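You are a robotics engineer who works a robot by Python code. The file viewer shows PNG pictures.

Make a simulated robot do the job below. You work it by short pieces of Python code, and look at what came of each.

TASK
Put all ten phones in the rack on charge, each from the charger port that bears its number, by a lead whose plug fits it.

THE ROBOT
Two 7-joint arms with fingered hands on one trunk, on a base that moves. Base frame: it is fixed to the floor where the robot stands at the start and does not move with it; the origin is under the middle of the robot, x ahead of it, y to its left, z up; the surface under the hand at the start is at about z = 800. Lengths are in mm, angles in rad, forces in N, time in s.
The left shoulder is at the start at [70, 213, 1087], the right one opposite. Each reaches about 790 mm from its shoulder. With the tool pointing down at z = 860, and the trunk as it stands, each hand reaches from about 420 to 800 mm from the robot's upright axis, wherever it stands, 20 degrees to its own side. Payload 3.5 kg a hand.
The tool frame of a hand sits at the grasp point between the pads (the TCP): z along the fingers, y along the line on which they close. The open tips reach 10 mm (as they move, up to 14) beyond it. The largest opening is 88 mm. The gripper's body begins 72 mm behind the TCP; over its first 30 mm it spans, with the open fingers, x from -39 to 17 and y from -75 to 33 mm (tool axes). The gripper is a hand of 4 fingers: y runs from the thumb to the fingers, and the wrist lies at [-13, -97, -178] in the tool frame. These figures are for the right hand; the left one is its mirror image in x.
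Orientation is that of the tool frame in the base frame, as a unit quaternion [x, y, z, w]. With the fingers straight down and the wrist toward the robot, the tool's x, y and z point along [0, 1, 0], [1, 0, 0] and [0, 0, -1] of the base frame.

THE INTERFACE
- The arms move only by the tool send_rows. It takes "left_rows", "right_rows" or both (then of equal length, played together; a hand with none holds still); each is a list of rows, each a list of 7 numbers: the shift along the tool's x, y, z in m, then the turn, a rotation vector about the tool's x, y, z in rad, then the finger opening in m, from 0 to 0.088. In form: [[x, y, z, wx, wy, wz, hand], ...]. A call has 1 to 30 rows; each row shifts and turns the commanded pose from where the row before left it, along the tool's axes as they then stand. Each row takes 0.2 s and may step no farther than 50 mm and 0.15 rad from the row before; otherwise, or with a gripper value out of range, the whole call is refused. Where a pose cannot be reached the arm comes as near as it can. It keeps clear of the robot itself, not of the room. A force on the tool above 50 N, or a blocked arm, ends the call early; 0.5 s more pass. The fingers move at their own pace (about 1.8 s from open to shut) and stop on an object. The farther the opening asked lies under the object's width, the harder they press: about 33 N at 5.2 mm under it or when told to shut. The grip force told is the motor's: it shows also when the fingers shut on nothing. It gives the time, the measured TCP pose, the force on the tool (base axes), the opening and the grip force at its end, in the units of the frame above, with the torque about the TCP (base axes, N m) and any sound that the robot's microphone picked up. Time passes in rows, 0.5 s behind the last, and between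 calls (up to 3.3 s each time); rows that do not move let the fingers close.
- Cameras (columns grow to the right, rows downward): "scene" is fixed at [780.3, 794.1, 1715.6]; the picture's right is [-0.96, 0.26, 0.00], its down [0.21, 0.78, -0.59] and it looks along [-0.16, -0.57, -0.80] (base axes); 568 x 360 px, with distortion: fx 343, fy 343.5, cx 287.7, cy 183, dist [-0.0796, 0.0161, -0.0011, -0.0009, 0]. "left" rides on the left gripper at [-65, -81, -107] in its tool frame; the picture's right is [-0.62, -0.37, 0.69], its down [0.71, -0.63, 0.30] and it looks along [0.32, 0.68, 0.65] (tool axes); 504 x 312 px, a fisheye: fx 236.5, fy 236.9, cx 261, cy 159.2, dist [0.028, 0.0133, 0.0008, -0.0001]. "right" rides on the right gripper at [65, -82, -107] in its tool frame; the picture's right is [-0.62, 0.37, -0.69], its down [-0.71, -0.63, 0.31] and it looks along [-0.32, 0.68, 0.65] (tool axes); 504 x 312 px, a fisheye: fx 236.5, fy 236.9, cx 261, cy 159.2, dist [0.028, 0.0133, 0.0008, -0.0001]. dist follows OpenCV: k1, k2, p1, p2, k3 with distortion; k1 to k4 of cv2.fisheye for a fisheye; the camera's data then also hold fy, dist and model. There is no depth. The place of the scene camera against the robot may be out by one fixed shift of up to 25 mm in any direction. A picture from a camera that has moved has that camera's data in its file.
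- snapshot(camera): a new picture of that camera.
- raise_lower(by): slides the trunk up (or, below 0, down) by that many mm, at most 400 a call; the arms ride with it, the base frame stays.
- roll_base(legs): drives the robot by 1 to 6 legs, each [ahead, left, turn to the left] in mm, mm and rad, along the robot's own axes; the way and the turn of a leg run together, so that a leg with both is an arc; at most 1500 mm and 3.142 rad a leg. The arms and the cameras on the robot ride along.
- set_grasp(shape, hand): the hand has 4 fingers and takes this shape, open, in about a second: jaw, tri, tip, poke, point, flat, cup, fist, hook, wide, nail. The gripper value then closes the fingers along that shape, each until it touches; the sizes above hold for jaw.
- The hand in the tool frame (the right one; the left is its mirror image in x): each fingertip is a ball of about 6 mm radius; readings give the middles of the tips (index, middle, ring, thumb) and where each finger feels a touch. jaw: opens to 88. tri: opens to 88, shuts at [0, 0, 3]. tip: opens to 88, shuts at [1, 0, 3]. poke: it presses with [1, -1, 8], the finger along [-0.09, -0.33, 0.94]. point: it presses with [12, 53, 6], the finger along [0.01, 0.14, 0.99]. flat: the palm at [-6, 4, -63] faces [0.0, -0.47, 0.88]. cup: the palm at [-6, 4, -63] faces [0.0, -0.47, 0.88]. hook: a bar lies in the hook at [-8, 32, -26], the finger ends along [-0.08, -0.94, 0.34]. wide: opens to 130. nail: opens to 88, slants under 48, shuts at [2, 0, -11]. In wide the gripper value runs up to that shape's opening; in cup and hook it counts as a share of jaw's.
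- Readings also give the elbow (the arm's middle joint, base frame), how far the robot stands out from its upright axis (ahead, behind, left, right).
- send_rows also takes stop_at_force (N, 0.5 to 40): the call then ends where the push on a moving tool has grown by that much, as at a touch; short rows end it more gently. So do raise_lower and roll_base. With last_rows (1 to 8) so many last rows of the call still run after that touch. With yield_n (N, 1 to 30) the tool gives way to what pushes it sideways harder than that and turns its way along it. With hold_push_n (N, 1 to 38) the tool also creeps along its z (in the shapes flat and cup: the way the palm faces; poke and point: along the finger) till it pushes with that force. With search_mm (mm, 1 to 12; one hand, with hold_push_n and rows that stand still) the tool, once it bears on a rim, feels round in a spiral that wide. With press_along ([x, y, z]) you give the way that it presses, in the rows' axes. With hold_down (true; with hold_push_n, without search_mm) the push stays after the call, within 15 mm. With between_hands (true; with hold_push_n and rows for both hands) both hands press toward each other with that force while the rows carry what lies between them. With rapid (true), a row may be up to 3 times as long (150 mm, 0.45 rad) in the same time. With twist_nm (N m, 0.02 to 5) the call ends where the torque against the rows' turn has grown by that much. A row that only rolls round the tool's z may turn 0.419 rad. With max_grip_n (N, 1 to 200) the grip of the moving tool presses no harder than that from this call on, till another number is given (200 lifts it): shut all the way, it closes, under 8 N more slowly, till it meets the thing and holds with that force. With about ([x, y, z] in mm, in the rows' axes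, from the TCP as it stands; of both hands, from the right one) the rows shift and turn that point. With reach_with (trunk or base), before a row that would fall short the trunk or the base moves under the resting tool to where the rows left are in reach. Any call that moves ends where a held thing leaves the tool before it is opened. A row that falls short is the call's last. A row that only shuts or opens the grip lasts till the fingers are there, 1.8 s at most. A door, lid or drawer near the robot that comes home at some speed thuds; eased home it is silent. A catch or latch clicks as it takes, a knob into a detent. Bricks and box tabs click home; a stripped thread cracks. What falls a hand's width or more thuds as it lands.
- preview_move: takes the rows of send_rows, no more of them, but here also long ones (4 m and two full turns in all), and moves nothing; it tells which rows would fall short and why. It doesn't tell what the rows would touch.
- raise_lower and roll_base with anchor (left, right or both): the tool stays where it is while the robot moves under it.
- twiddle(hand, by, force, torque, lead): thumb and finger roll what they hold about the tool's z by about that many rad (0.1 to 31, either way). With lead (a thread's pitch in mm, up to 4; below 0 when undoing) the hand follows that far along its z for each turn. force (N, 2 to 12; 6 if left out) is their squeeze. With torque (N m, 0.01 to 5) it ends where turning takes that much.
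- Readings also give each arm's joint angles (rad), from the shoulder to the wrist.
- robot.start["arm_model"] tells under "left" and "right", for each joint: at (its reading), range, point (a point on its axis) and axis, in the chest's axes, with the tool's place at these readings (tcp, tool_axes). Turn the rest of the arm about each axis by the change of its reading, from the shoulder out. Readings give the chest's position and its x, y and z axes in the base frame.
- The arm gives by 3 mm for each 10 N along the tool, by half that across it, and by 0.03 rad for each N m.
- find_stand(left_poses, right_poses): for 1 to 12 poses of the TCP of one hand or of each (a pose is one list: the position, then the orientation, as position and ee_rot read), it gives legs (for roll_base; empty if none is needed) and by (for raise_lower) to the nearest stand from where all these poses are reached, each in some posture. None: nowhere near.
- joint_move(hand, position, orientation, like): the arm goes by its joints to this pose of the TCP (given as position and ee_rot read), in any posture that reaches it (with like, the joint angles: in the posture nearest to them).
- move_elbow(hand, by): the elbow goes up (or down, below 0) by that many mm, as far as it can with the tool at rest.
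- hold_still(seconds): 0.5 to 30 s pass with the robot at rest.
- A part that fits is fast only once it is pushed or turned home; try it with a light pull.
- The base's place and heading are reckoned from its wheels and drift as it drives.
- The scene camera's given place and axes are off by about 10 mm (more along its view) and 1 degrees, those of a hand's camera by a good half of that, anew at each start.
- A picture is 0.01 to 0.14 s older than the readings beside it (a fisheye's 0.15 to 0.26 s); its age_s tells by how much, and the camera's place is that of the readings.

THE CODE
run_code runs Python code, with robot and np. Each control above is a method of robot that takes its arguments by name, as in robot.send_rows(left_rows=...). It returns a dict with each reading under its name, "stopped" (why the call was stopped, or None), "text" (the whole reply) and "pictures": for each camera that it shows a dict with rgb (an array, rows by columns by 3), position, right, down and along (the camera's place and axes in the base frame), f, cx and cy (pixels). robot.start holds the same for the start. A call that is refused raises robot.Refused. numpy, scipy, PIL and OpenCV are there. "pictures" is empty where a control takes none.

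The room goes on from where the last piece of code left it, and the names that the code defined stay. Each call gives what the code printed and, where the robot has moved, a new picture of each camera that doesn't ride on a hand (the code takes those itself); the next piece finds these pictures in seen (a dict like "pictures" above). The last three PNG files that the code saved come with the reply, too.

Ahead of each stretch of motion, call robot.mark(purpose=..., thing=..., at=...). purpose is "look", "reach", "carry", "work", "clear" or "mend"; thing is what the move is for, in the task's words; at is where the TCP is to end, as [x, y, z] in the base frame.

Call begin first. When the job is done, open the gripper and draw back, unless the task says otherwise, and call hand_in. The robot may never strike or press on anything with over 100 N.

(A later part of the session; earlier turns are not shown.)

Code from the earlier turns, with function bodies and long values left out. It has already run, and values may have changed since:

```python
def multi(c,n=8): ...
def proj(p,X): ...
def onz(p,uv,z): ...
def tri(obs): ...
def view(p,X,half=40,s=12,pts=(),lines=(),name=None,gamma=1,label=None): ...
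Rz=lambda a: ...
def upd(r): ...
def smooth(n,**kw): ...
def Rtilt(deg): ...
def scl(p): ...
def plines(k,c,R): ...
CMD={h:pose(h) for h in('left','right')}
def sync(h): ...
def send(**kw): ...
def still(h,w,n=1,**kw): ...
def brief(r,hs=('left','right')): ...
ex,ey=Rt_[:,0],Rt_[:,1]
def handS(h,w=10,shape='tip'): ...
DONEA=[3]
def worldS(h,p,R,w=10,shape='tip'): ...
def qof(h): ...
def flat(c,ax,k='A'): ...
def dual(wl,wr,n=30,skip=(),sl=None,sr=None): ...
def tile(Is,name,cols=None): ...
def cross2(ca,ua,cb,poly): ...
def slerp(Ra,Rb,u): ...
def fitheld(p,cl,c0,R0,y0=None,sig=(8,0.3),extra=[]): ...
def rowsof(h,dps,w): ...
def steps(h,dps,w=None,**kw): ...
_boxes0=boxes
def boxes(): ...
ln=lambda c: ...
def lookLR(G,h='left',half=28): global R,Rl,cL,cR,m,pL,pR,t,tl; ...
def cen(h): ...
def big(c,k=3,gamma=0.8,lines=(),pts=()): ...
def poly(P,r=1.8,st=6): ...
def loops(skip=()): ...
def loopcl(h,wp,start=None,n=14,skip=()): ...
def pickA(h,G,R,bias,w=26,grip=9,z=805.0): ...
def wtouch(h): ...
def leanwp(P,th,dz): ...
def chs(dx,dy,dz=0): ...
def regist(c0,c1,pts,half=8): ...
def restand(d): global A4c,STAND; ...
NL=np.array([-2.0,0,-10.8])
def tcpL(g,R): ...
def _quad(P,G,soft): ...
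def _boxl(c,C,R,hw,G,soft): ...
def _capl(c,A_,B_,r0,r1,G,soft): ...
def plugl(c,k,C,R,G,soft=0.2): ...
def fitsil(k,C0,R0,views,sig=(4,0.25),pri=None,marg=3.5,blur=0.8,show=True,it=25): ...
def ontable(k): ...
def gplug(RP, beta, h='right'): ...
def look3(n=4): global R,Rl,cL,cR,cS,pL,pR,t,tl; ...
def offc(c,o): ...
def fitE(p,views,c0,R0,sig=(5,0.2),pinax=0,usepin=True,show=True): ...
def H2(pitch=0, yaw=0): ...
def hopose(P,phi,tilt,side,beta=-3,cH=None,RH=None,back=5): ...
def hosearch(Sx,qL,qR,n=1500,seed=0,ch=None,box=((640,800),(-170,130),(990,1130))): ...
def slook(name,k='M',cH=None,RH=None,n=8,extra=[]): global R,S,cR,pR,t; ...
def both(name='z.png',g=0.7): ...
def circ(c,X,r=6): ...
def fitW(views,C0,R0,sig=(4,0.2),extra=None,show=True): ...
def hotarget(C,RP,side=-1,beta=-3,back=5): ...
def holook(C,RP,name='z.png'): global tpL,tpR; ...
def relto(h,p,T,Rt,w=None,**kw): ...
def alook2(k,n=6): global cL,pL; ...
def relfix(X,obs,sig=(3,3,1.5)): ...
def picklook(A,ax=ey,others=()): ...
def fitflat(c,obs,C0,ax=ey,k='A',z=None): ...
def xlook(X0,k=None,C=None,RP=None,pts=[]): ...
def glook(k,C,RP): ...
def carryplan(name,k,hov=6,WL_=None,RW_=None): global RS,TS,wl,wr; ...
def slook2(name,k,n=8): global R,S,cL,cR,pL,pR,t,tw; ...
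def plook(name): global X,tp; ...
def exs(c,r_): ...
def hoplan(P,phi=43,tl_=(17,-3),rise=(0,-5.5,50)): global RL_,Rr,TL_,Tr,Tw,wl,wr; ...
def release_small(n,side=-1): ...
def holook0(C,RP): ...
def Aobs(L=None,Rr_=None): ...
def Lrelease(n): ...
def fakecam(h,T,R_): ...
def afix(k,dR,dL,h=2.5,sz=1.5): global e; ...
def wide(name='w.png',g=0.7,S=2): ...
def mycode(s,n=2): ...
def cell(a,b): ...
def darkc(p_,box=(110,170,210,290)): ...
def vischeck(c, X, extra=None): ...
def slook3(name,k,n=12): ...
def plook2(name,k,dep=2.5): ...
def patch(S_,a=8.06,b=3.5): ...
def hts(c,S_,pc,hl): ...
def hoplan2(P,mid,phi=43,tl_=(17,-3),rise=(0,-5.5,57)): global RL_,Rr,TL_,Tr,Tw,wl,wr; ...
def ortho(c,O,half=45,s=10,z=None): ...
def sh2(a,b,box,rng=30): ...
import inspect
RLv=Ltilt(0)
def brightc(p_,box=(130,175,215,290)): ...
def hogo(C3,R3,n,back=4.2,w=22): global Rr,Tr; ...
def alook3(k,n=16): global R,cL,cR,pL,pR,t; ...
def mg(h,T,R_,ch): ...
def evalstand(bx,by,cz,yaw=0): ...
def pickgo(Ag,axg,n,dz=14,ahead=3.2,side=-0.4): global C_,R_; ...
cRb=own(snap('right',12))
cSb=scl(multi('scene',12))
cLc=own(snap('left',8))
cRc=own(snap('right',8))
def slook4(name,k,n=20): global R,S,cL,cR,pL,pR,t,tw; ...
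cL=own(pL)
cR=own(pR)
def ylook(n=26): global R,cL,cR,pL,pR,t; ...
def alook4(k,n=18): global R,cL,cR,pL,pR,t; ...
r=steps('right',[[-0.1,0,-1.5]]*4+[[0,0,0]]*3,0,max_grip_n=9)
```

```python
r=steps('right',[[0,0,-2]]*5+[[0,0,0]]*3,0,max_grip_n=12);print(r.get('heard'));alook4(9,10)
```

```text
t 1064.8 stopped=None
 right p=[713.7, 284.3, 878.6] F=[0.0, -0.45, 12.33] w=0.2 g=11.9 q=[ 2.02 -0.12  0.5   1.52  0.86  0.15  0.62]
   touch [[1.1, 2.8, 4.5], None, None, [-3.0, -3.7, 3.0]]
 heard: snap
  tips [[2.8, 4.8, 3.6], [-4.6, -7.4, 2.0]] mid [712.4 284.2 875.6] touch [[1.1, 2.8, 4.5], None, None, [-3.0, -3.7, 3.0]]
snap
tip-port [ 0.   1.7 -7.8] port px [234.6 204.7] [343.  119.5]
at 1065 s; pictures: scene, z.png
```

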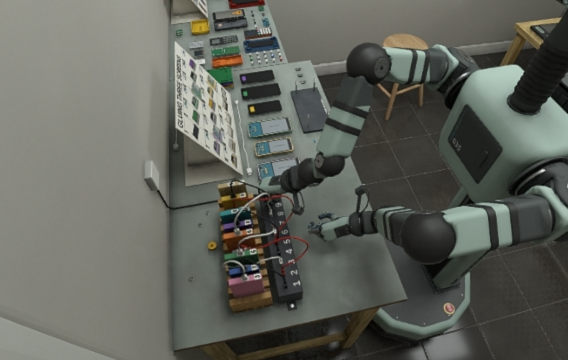

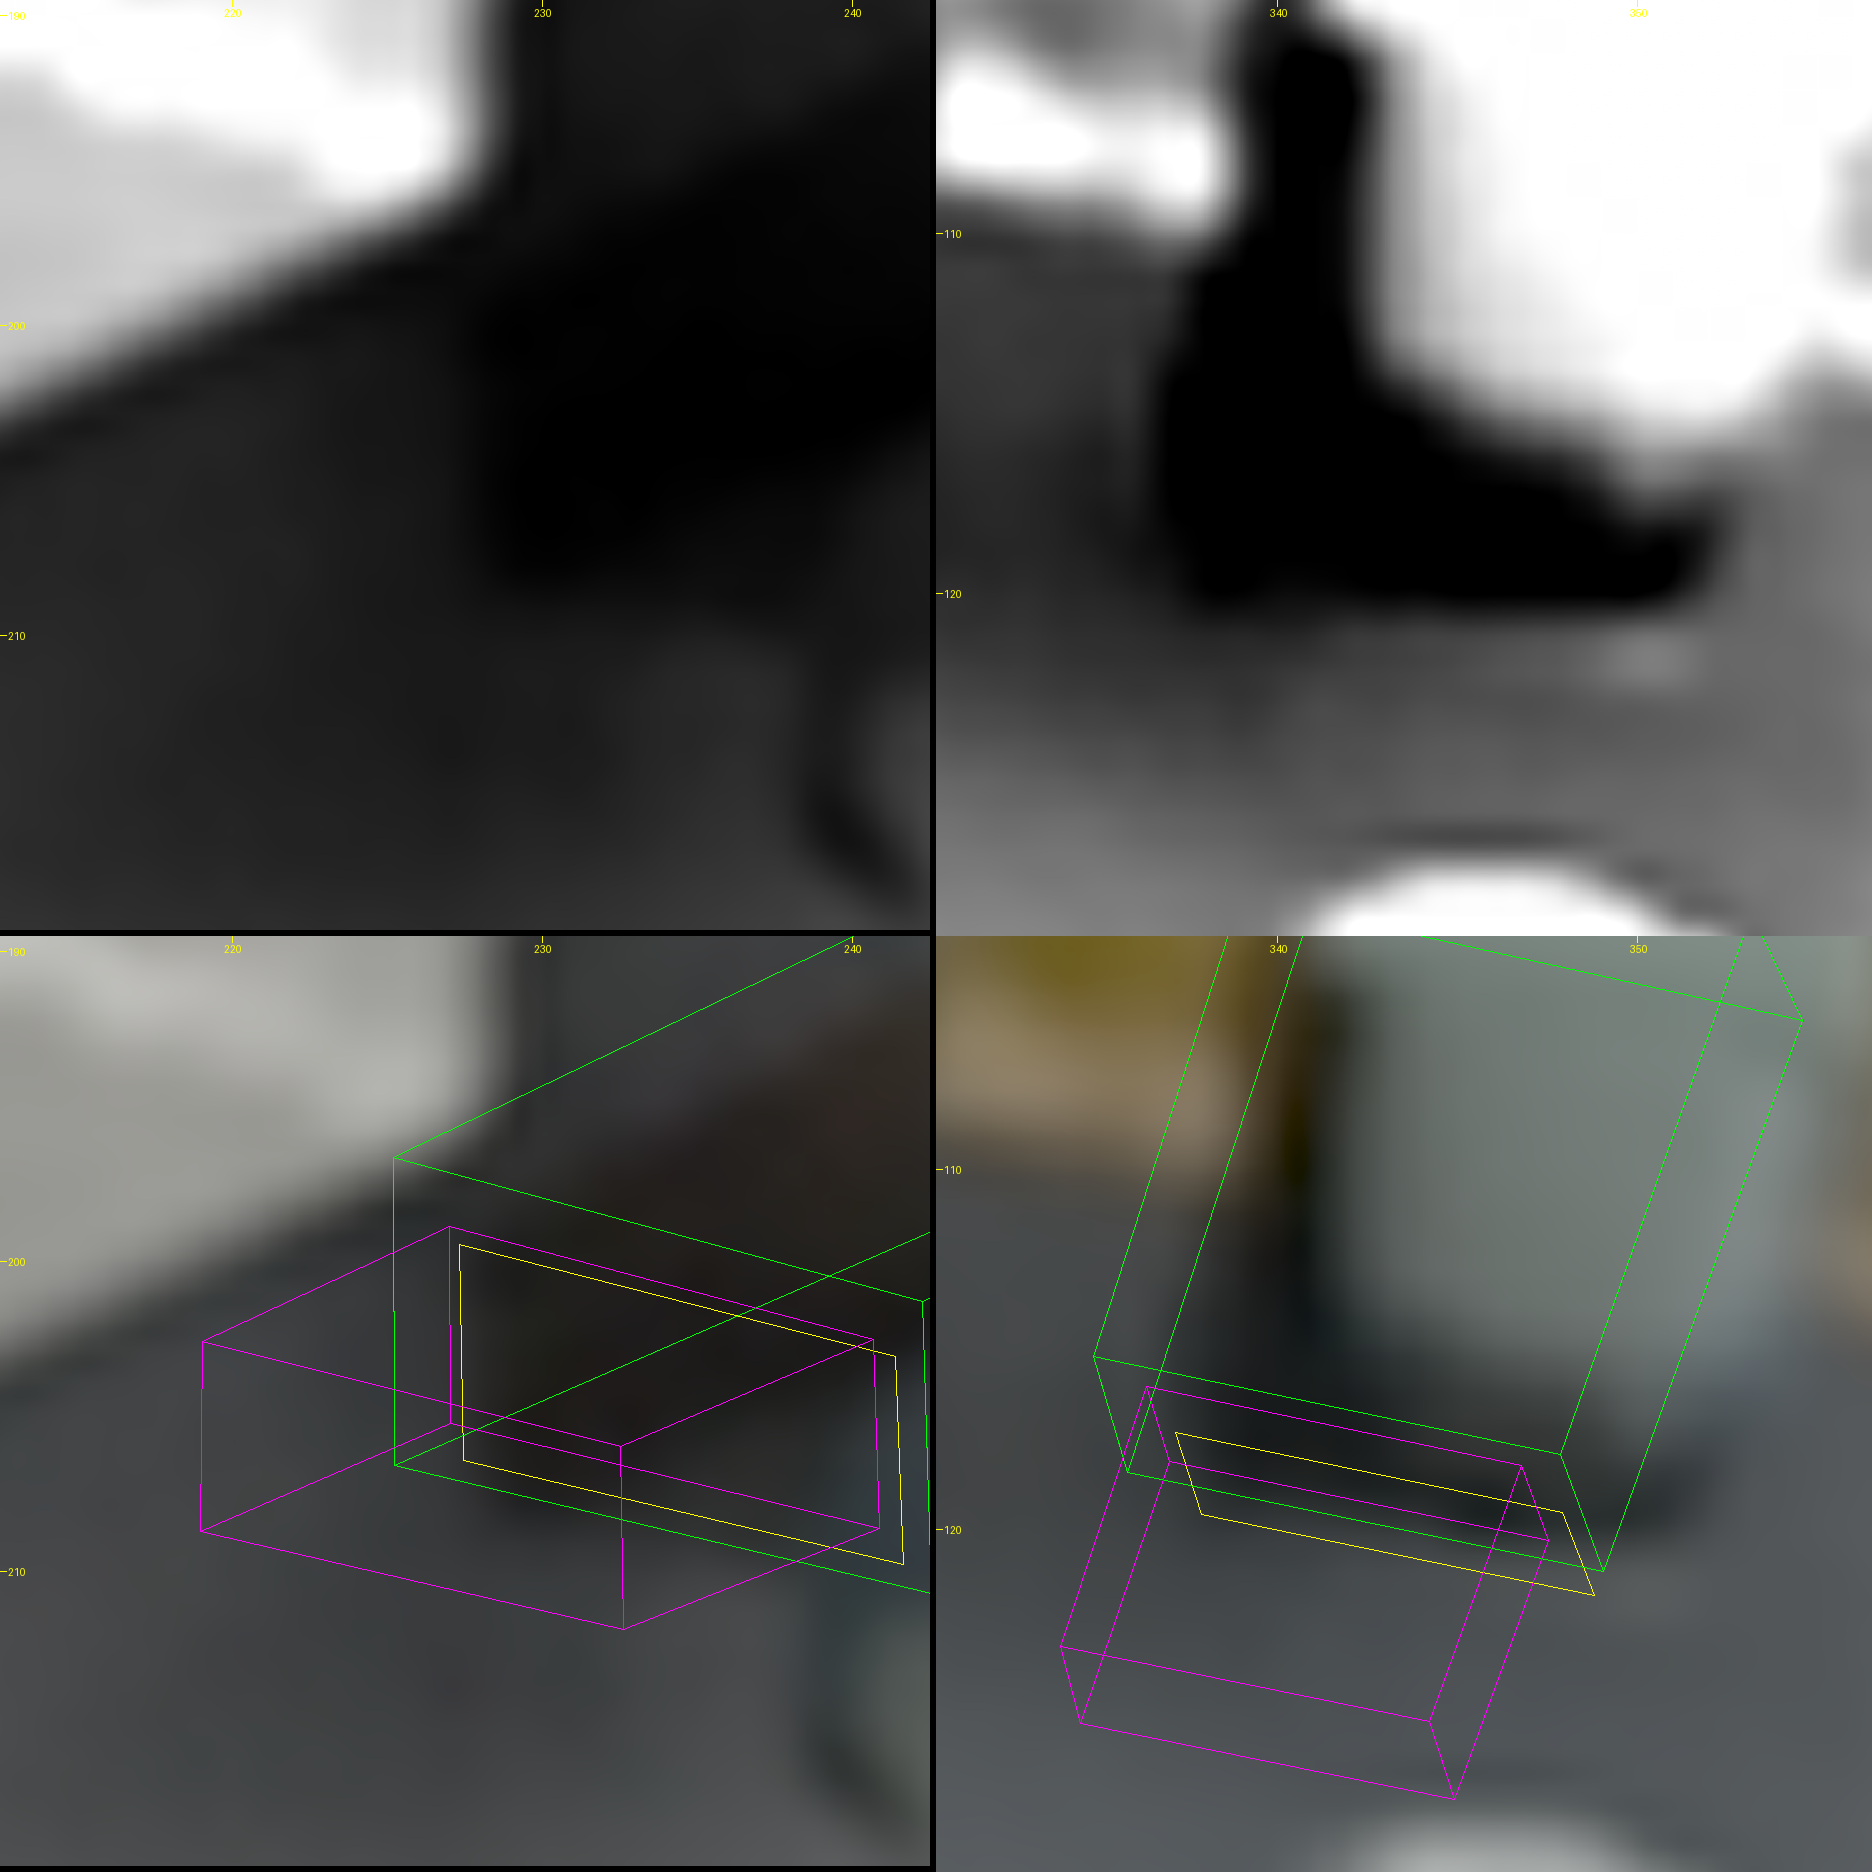

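```python
DONEA.append(9)
A8w=np.array([742,100,803.])
cS=scl(multi('scene',16))
tile([view(c,A8w,h,s,gamma=0.7) for c,h,s in ((cRb,40,12),(cLc,40,12),(cRc,40,12),(cSb,24,20))],'z.png',2)
for c in (cRb,cLc,cRc): print(np.round(c['position']),proj(c,A8w).round())
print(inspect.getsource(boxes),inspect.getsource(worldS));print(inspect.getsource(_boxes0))
```

```text
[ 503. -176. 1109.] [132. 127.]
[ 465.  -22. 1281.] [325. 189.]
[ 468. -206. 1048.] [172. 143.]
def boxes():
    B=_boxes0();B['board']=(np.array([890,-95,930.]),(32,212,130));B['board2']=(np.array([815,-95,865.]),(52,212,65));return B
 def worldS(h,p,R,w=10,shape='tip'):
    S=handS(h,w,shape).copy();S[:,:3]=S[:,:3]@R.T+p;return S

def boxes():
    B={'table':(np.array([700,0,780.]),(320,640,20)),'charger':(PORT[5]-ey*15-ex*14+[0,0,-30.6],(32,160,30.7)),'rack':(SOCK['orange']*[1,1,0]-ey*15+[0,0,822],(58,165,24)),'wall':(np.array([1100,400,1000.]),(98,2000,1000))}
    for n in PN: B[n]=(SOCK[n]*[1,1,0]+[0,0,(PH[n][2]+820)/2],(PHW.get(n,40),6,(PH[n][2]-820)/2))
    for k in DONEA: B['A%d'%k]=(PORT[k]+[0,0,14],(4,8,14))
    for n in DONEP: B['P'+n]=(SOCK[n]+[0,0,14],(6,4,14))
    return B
at 1065 s; pictures: z.png
```

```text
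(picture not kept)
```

```python
for nm,c,ob in (('Rb',cRb,{'plug':((134.2,124.7),806.3),'board':((136.5,117),800),'board2':((170,134.2),800),'pL':((106,120.3),810),'pR':((129.5,134.5),810),'pRb':((129.8,139.3),800)}),
                ('Lc',cLc,{'plug':((324.3,186.3),806.3),'board':((315.5,185),800),'board2':((336,163.5),800),'pL':((314.8,209),810),'pR':((335,189),810)}),
                ('Rc',cRc,{'plug':((172.5,140.3),806.3),'board':((173.7,134.3),800),'board2':((210,141),800),'pL':((145.5,142.5),810),'pR':((169.7,148.5),810),'pRb':((170,153),800)}),
                ('S',cSb,{'plug':((249,169.8),806.3),'board':((243,175.3),800),'board2':((239,148),800),'pL':((259.3,179),810),'pR':((256.3,163.7),810)})):
    print(nm,{k:onz(c,u,z).round(1)[:2].tolist() for k,(u,z) in ob.items()})
print(tri([(cRb,(129.5,134.5)),(cLc,(335,189)),(cRc,(169.7,148.5))]))
for w in(19,12.5):
    S_=handS('left',w,'nail');print(w,S_[S_[:,2]>-50].round(1).tolist())
print(NL,RLv)
```

```text
Rb {'plug': [745.8, 97.1], 'board': [771.1, 114.8], 'board2': [767.3, 26.8], 'pL': [722.2, 151.7], 'pR': [718.0, 83.1], 'pRb': [715.9, 82.6]}
Lc {'plug': [745.6, 97.1], 'board': [770.0, 113.9], 'board2': [768.8, 41.1], 'pL': [718.8, 147.9], 'pR': [718.0, 80.6]}
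Rc {'plug': [746.0, 99.4], 'board': [772.7, 118.7], 'board2': [766.6, 24.6], 'pL': [723.3, 154.6], 'pR': [717.8, 83.7], 'pRb': [716.3, 86.1]}
S {'plug': [745.3, 95.7], 'board': [768.6, 108.4], 'board2': [762.0, -13.9], 'pL': [719.7, 144.4], 'pR': [717.0, 79.4]}
(array([715.66,  80.26, 812.98]), [array([0. , 0.1]), array([0.1, 0.3]), array([ 0.2, -0.4])])
19 [[-7.0, 28.4, -44.0, 7.2], [-7.0, 29.1, -37.0, 7.1], [-7.0, 29.8, -30.0, 7.0], [-7.0, 29.8, -30.0, 7.0], [-5.5, 27.4, -21.0, 6.8], [-4.0, 25.0, -12.0, 6.5], [-4.0, 25.0, -12.0, 6.5], [-2.5, 20.2, -4.5, 6.2], [-1.0, 15.5, 3.0, 6.0], [7.5, 19.0, -44.0, 6.8], [7.5, 16.0, -37.0, 6.6], [7.5, 13.0, -30.0, 6.5], [7.5, 13.0, -30.0, 6.5], [7.5, 5.5, -35.0, 6.2], [7.5, -2.0, -40.0, 6.0], [7.5, -2.0, -40.0, 6.0], [22.0, 19.0, -44.0, 6.8], [22.0, 16.0, -37.0, 6.6], [22.0, 13.0, -30.0, 6.5], [22.0, 13.0, -30.0, 6.5], [22.0, 5.5, -35.0, 6.2], [22.0, -2.0, -40.0, 6.0], [22.0, -2.0, -40.0, 6.0], [-0.0, -15.5, 3.0, 6.0], [-0.5, -20.0, -5.5, 6.5], [-1.0, -24.5, -14.0, 7.0], [-1.0, -24.5, -14.0, 7.0], [-1.3, -26.8, -22.0, 7.7], [-1.7, -29.1, -30.0, 8.3], [-2.0, -31.4, -38.0, 9.0], [-2.0, -31.4, -38.0, 11.0], [-2.2, -32.0, -45.8, 11.5]]
12.5 [[-7.0, 27.8, -44.0, 7.2], [-7.0, 28.1, -37.0, 7.1], [-7.0, 28.5, -30.0, 7.0], [-7.0, 28.5, -30.0, 7.0], [-5.5, 25.4, -21.0, 6.8], [-4.0, 22.2, -12.0, 6.5], [-4.0, 22.2, -12.0, 6.5], [-2.5, 17.2, -4.5, 6.2], [-1.0, 12.2, 3.0, 6.0], [7.5, 19.0, -44.0, 6.8], [7.5, 16.0, -37.0, 6.6], [7.5, 13.0, -30.0, 6.5], [7.5, 13.0, -30.0, 6.5], [7.5, 5.5, -35.0, 6.2], [7.5, -2.0, -40.0, 6.0], [7.5, -2.0, -40.0, 6.0], [22.0, 19.0, -44.0, 6.8], [22.0, 16.0, -37.0, 6.6], [22.0, 13.0, -30.0, 6.5], [22.0, 13.0, -30.0, 6.5], [22.0, 5.5, -35.0, 6.2], [22.0, -2.0, -40.0, 6.0], [22.0, -2.0, -40.0, 6.0], [-0.0, -12.2, 3.0, 6.0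], [-0.5, -16.8, -5.5, 6.5], [-1.0, -21.2, -14.0, 7.0], [-1.0, -21.2, -14.0, 7.0], [-1.3, -24.2, -22.0, 7.7], [-1.7, -27.2, -30.0, 8.3], [-2.0, -30.2, -38.0, 9.0], [-2.0, -30.2, -38.0, 11.0], [-2.2, -31.0, -45.8, 11.5]]
[ -2.    0.  -10.8] [[ 0.04  1.   -0.  ]
 [ 1.   -0.04 -0.  ]
 [-0.    0.   -1.  ]]
at 1065 s; pictures: none, as the robot has not moved
```

```python
qLs=[np.array([1.58,0.28,1.07,1.59,0.83,0.61,-0.4]),np.array([2.5,0,1.29,1.81,1.2,-0.2,0.2]),np.array([1.71,-0.14,1.24,1.38,0.38,1.28,0.48]),qof('left')]
for bx in(122,200):
  for by in(100,200,300,407):
    ch=(np.array([bx,by,1163.],float),np.eye(3));o=[]
    for yw in (0,-15,-30):
        R_=Rz(np.radians(yw))@RLv
        o.append([float(mg('left',tcpL((748,173,z),R_),R_,ch)) for z in(806,1000,1170)])
    R_=Rtilt(10);print(bx,by,o,'R',float(mg('right',(746,97,812),R_,ch)),float(mg('right',(748,173,812),R_,ch)))
print(Rtilt(10))
```

```text
122 100 [[0.6, 0.38, 0.35], [0.66, 0.58, 0.35], [0.68, 0.73, 0.43]] R 0.35 0.24
122 200 [[0.31, 0.35, 0.15], [0.37, 0.45, 0.27], [0.41, 0.5, 0.32]] R 0.52 0.35
122 300 [[-0.62, -0.9, -1.21], [-0.98, -0.02, -0.67], [-0.52, 0.11, -0.22]] R 0.74 0.58
122 407 [[-1.55, -2.92, -2.39], [-1.43, -2.44, -2.08], [-2.21, -2.07, -1.52]] R 0.94 0.8
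200 100 [[0.67, 0.35, 0.35], [0.8, 0.47, 0.35], [0.83, 0.67, 0.35]] R 0.35 0.33
200 200 [[0.42, 0.35, 0.35], [0.51, 0.35, 0.35], [0.56, 0.58, 0.35]] R 0.58 0.38
200 300 [[0.19, 0.09, -0.29], [0.26, 0.24, 0.12], [0.31, 0.34, 0.23]] R 0.76 0.64
200 407 [[-1.86, -1.56, -2.18], [-1.88, -1.25, -1.72], [-1.13, -0.93, -1.3]] R 0.86 0.78
[[ 0.04  1.    0.01]
 [ 0.98 -0.04  0.17]
 [ 0.17 -0.   -0.98]]
at 1065 s; pictures: none, as the robot has not moved
```

```python
print('mains',[onz(cLc,u,802).round() for u in [(288,195),(293,203),(298.5,217),(296,224)]])
p0,R0=CMD['right'];pl0,Rl0=CMD['left']
RR_=Rtilt(12);p1=p0+[0,0,9]
sv0=dict(CMD);CMD['right']=(p1,R0)
wr=[(p1+[-1,0,8],R0,20),(p1+[-4,-3,38],R0,20),(p1+[-12,-14,95],slerp(R0,RR_,.15),16),(np.array([675,270,995.]),slerp(R0,RR_,.7),10),(np.array([650,285,985.]),RR_,7)]
wl=[(tcpL((570,460,880),RLv),RLv,19)]
dual(wl,wr);print(loopcl('right',wr,n=20),loopcl('left',wl));CMD.update(sv0)
```

```text
mains [array([809., 189., 802.]), array([780., 190., 802.]), array([739., 198., 802.]), array([730., 214., 802.])]
mutual 81 at 0; dist [140. 153. 169. 187. 207. 215. 222. 229. 235. 230. 226.]
  left clear 44.4 ('table', 0.0) ikerr 0.0 margin 0.41 [2.1  0.01 0.7  2.1  0.79 0.51 0.33]
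  right clear -5.3 ('A9', 0.0) ikerr 0.0 margin 0.28 [2.42 0.33 0.52 1.99 0.43 0.16 0.02]
[0, 7, 13, 21, 30, 37, 42, 48, 54, 57, 59, 61, 62, 64, 66, 68, 67, 63, 60, 56] [93, 91, 90, 89, 89, 86, 82, 79, 75, 72, 69, 67, 65, 64]
at 1065 s; pictures: none, as the robot has not moved
```

```python
robot.mark(purpose='clear',thing='large plug in charger port 9',at=[650,285,985])
r=send(right_rows=rowsof('right',[[0,0,3.5],[0,0,3],[0,0,2.5]],16));print(r.get('heard'),r['right_contact_force'])
r=smooth(14,left=wl,right=wr,tail=2);print(r.get('heard'))
look3(6);wide();cR_a,cL_a,cS_a=cR,cL,cS
tile([view(cS,(255,185),50,18,gamma=0.7)],'z.png',1)
```

```text
None [-0.1, -0.5, -0.3]
t 1069.6 stopped=None
 left p=[571.3, 460.5, 870.2] F=[-0.33, -0.05, 0.22] w=20.4 g=0.2 q=[2.1  0.02 0.72 2.1  0.83 0.52 0.34]
 right p=[650.2, 285.3, 986.2] F=[-0.21, 0.06, 0.15] w=5.0 g=0.1 q=[2.44 0.33 0.51 2.01 0.43 0.16 0.03]
  err left [ 1.2 -1.5  1. ] [ 0.1 -0.2 -0.2]
  err right [0.2 0.3 1.2] [-0.2  0.  -0.1]
None
at 1070 s; pictures: scene, w.png, z.png
```

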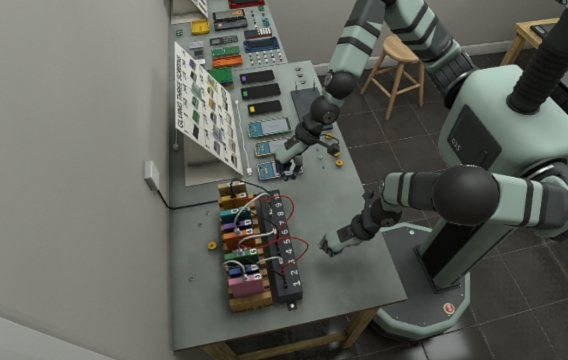

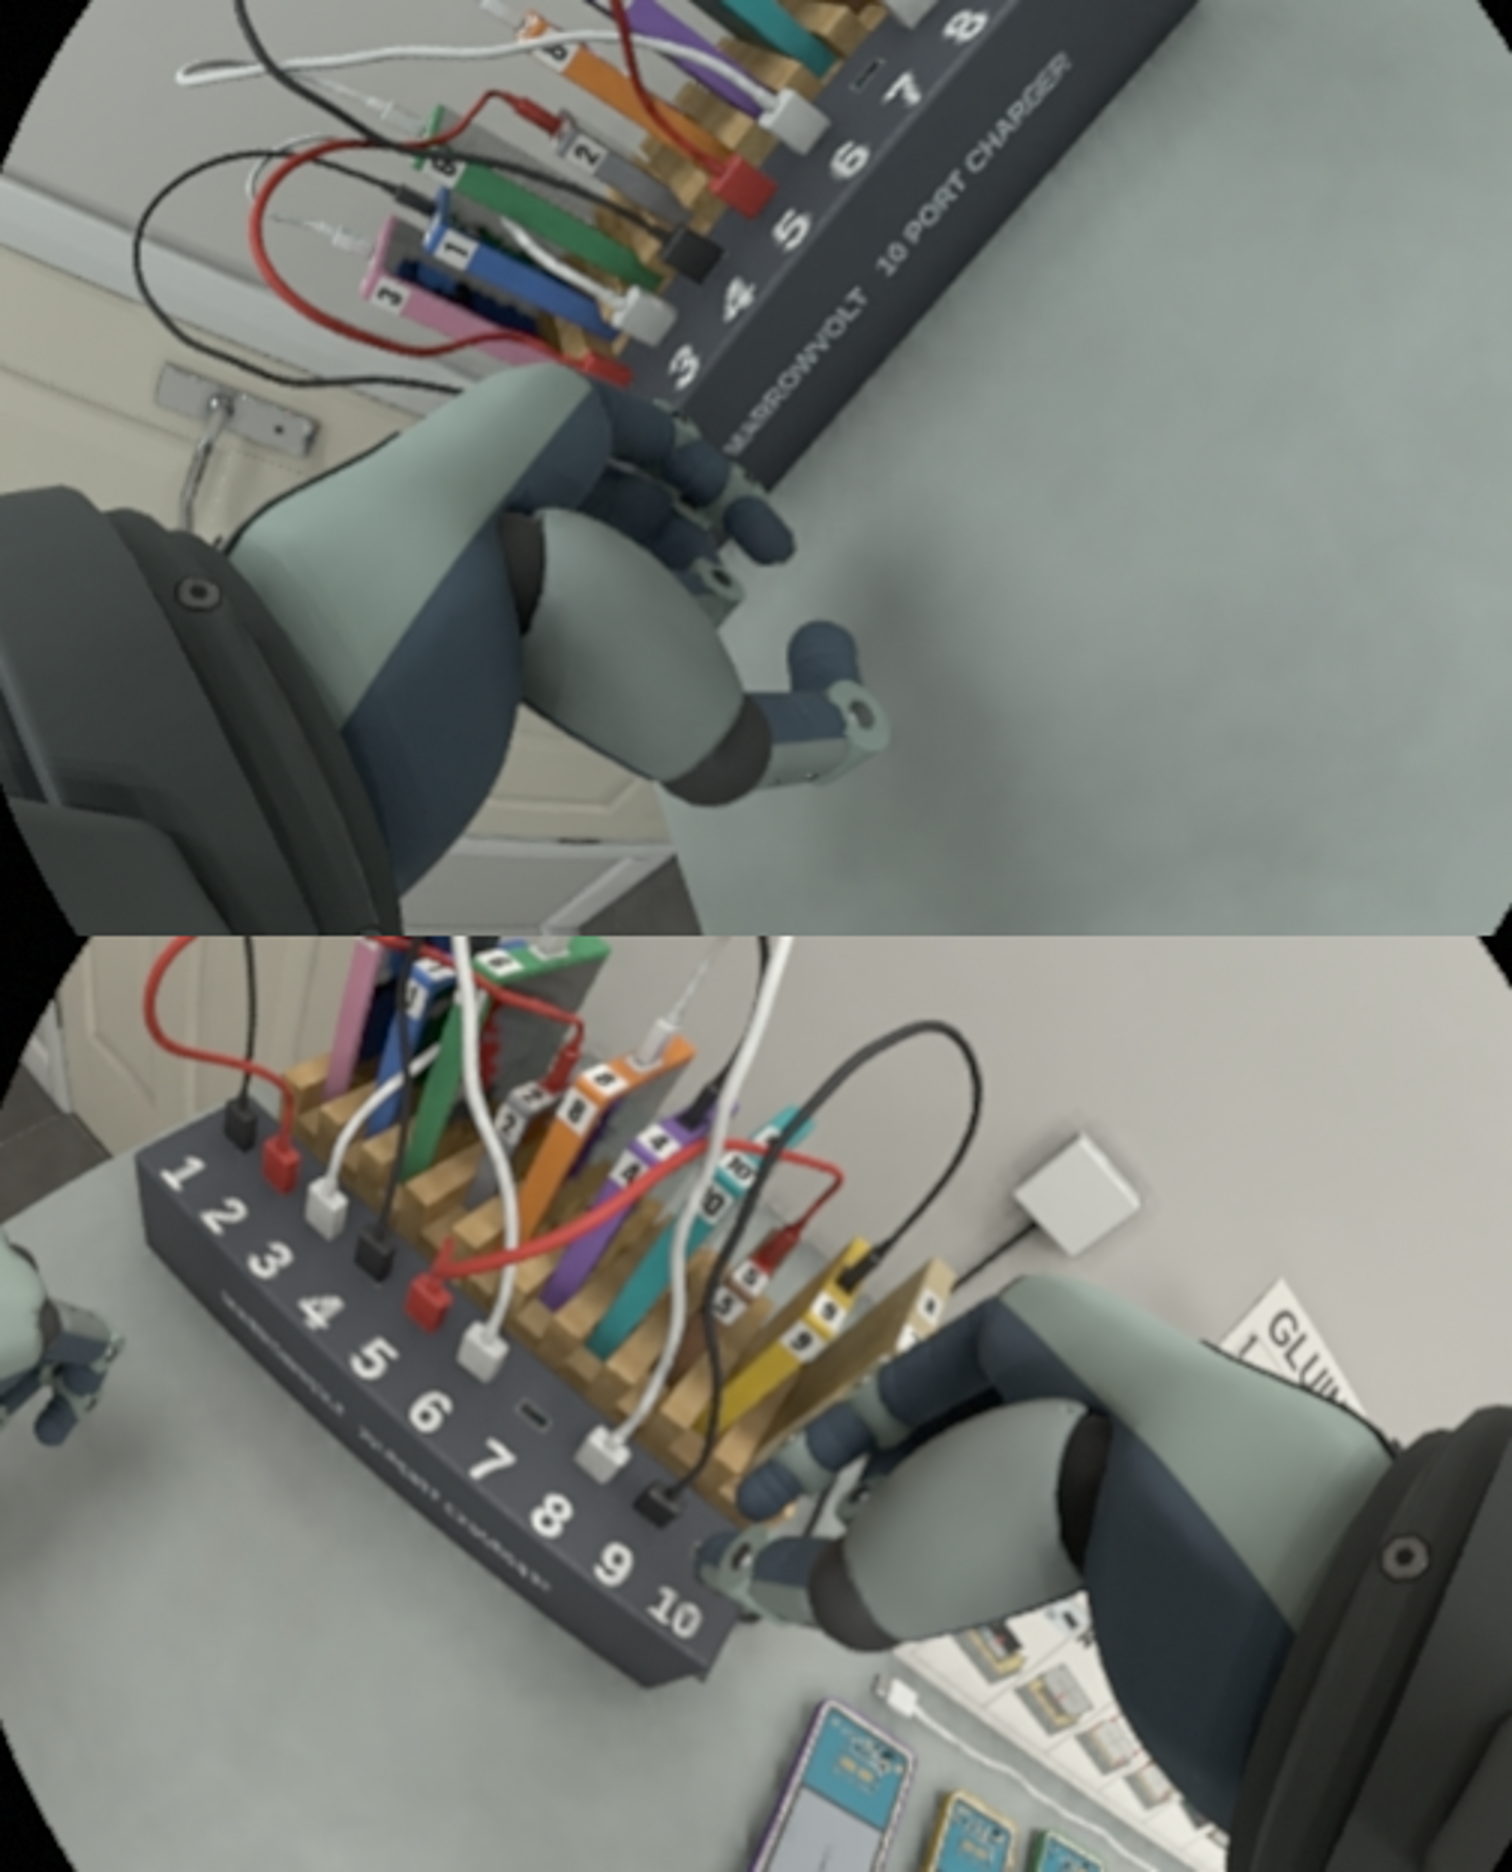

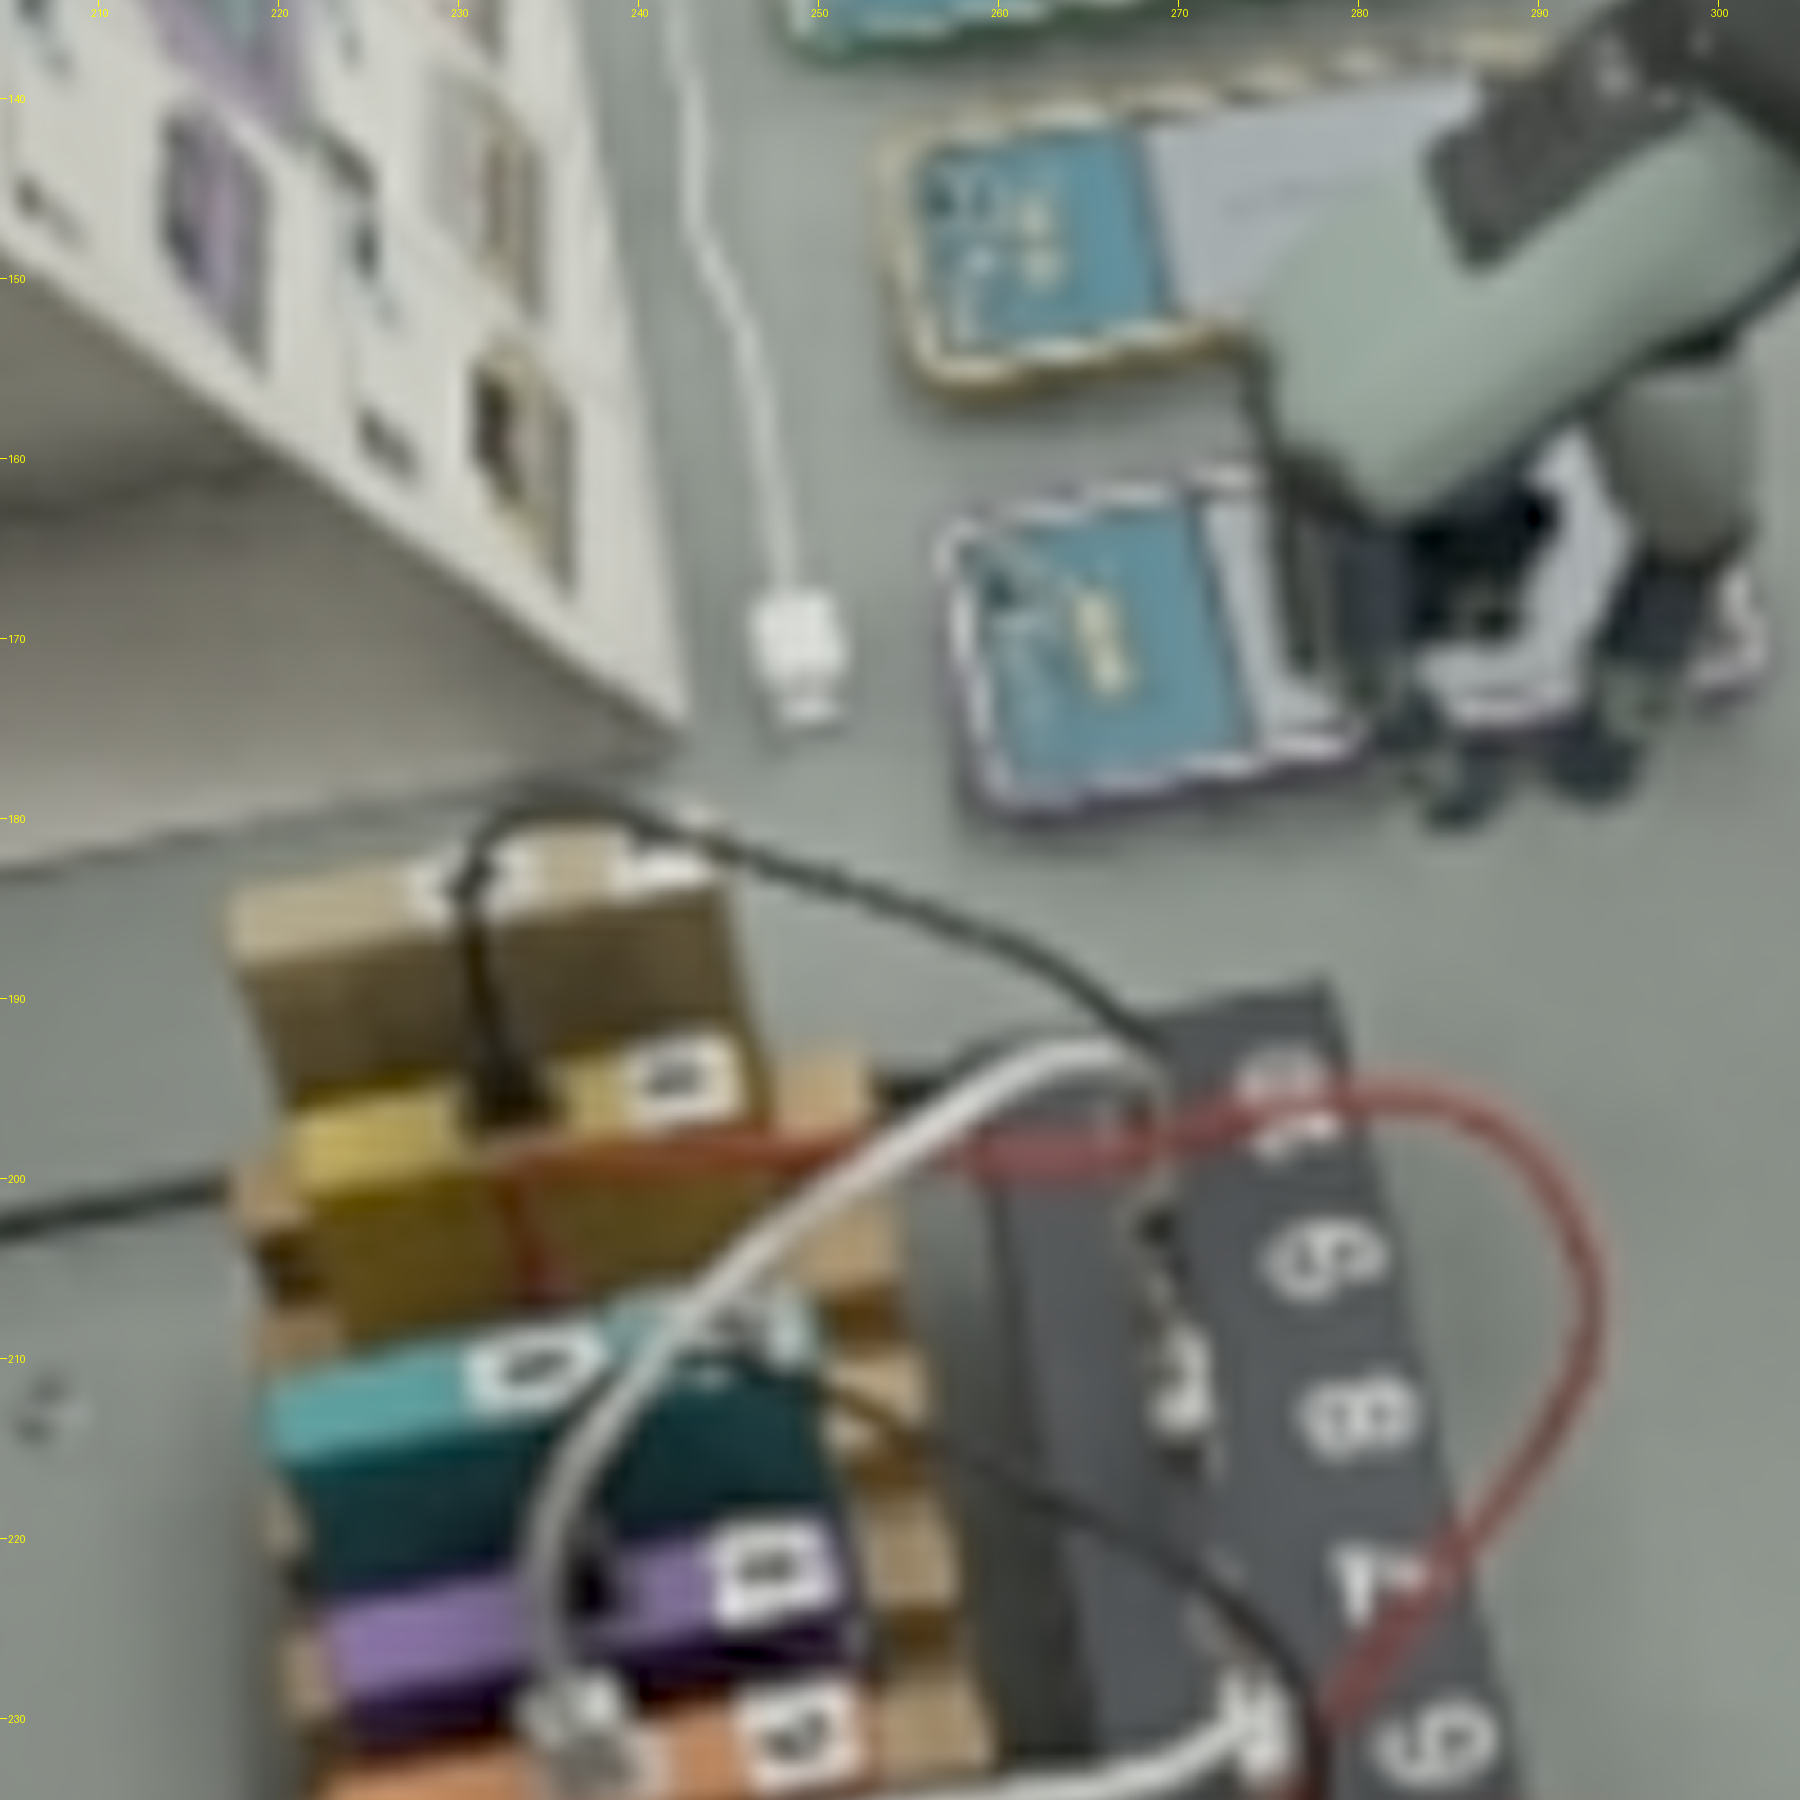

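```python
s9=[(268.5,203),(269,194),(266,190.5),(261,187.5),(255,185),(248,182.8),(241,180.5),(236,179.3),(232,180.5),(230.5,184),(231,189),(232,194)]
for u in [(237,178),(239,155),(236,120),(243,95),(255,75),(272,53),(290,36),(310,29),(323,40),(326,58),(313,85),(296,102)]:
    d,X_=cross2(cR,u,cS,s9);print(u,round(d,1),X_.round())
robot.mark(purpose='reach',thing='large plug of the white lead in front of the board',at=[650,45,985])
r=upd(robot.roll_base(legs=[[0,-240,0]]));brief(r);print(r['robot x, y, heading'],r['chest position'],r.get('heard'));sync('left');sync('right')
r=send(right_rows=[[0,0,0,0,0,0,.007]]*2)
look3(8);wide();print(CMD)
A8w=np.array([745.7,97.3,803.]);ls=plines('A',*flat(A8w,ey))
tile([view(cR,A8w,30,15,gamma=0.8,lines=ls),view(cL,A8w,30,15,gamma=0.8,lines=ls)],'z.png',2)
```

```text
(237, 178) 0.1 [709. 281. 915.]
(239, 155) 0.0 [711. 297. 942.]
(236, 120) 0.1 [715. 321. 969.]
(243, 95) 0.0 [716. 330. 993.]
(255, 75) 0.0 [ 721.  332. 1011.]
(272, 53) 0.0 [ 731.  334. 1029.]
(290, 36) 0.0 [ 744.  333. 1044.]
(310, 29) 0.0 [ 764.  325. 1053.]
(323, 40) 0.0 [ 782.  310. 1050.]
(326, 58) 0.3 [ 788.  296. 1037.]
(313, 85) 0.0 [ 776.  286. 1013.]
(296, 102) 0.0 [756. 289. 998.]
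t 1071.9 stopped=None
 left p=[571.8, 215.5, 869.3] F=[-0.2, -0.3, 0.4] w=20.4 g=0.0 q=[2.1  0.02 0.72 2.1  0.83 0.52 0.34]
 right p=[649.2, 38.7, 985.1] F=[0.1, -0.1, -0.8] w=5.9 g=0.0 q=[2.44 0.34 0.51 2.01 0.43 0.17 0.03]
[117.2, 161.7, -0.001] [120.9, 162.1, 1164.7] None
{'left': (array([571.8, 215.5, 869.3]), array([[ 0.05,  1.  ,  0.  ],
       [ 1.  , -0.05,  0.  ],
       [ 0.  ,  0.  , -1.  ]])), 'right': (array([649.2,  38.7, 985.1]), array([[ 0.04,  1.  ,  0.01],
       [ 0.98, -0.04,  0.21],
       [ 0.21,  0.  , -0.98]]))}
at 1072 s; pictures: scene, w.png, z.png
```

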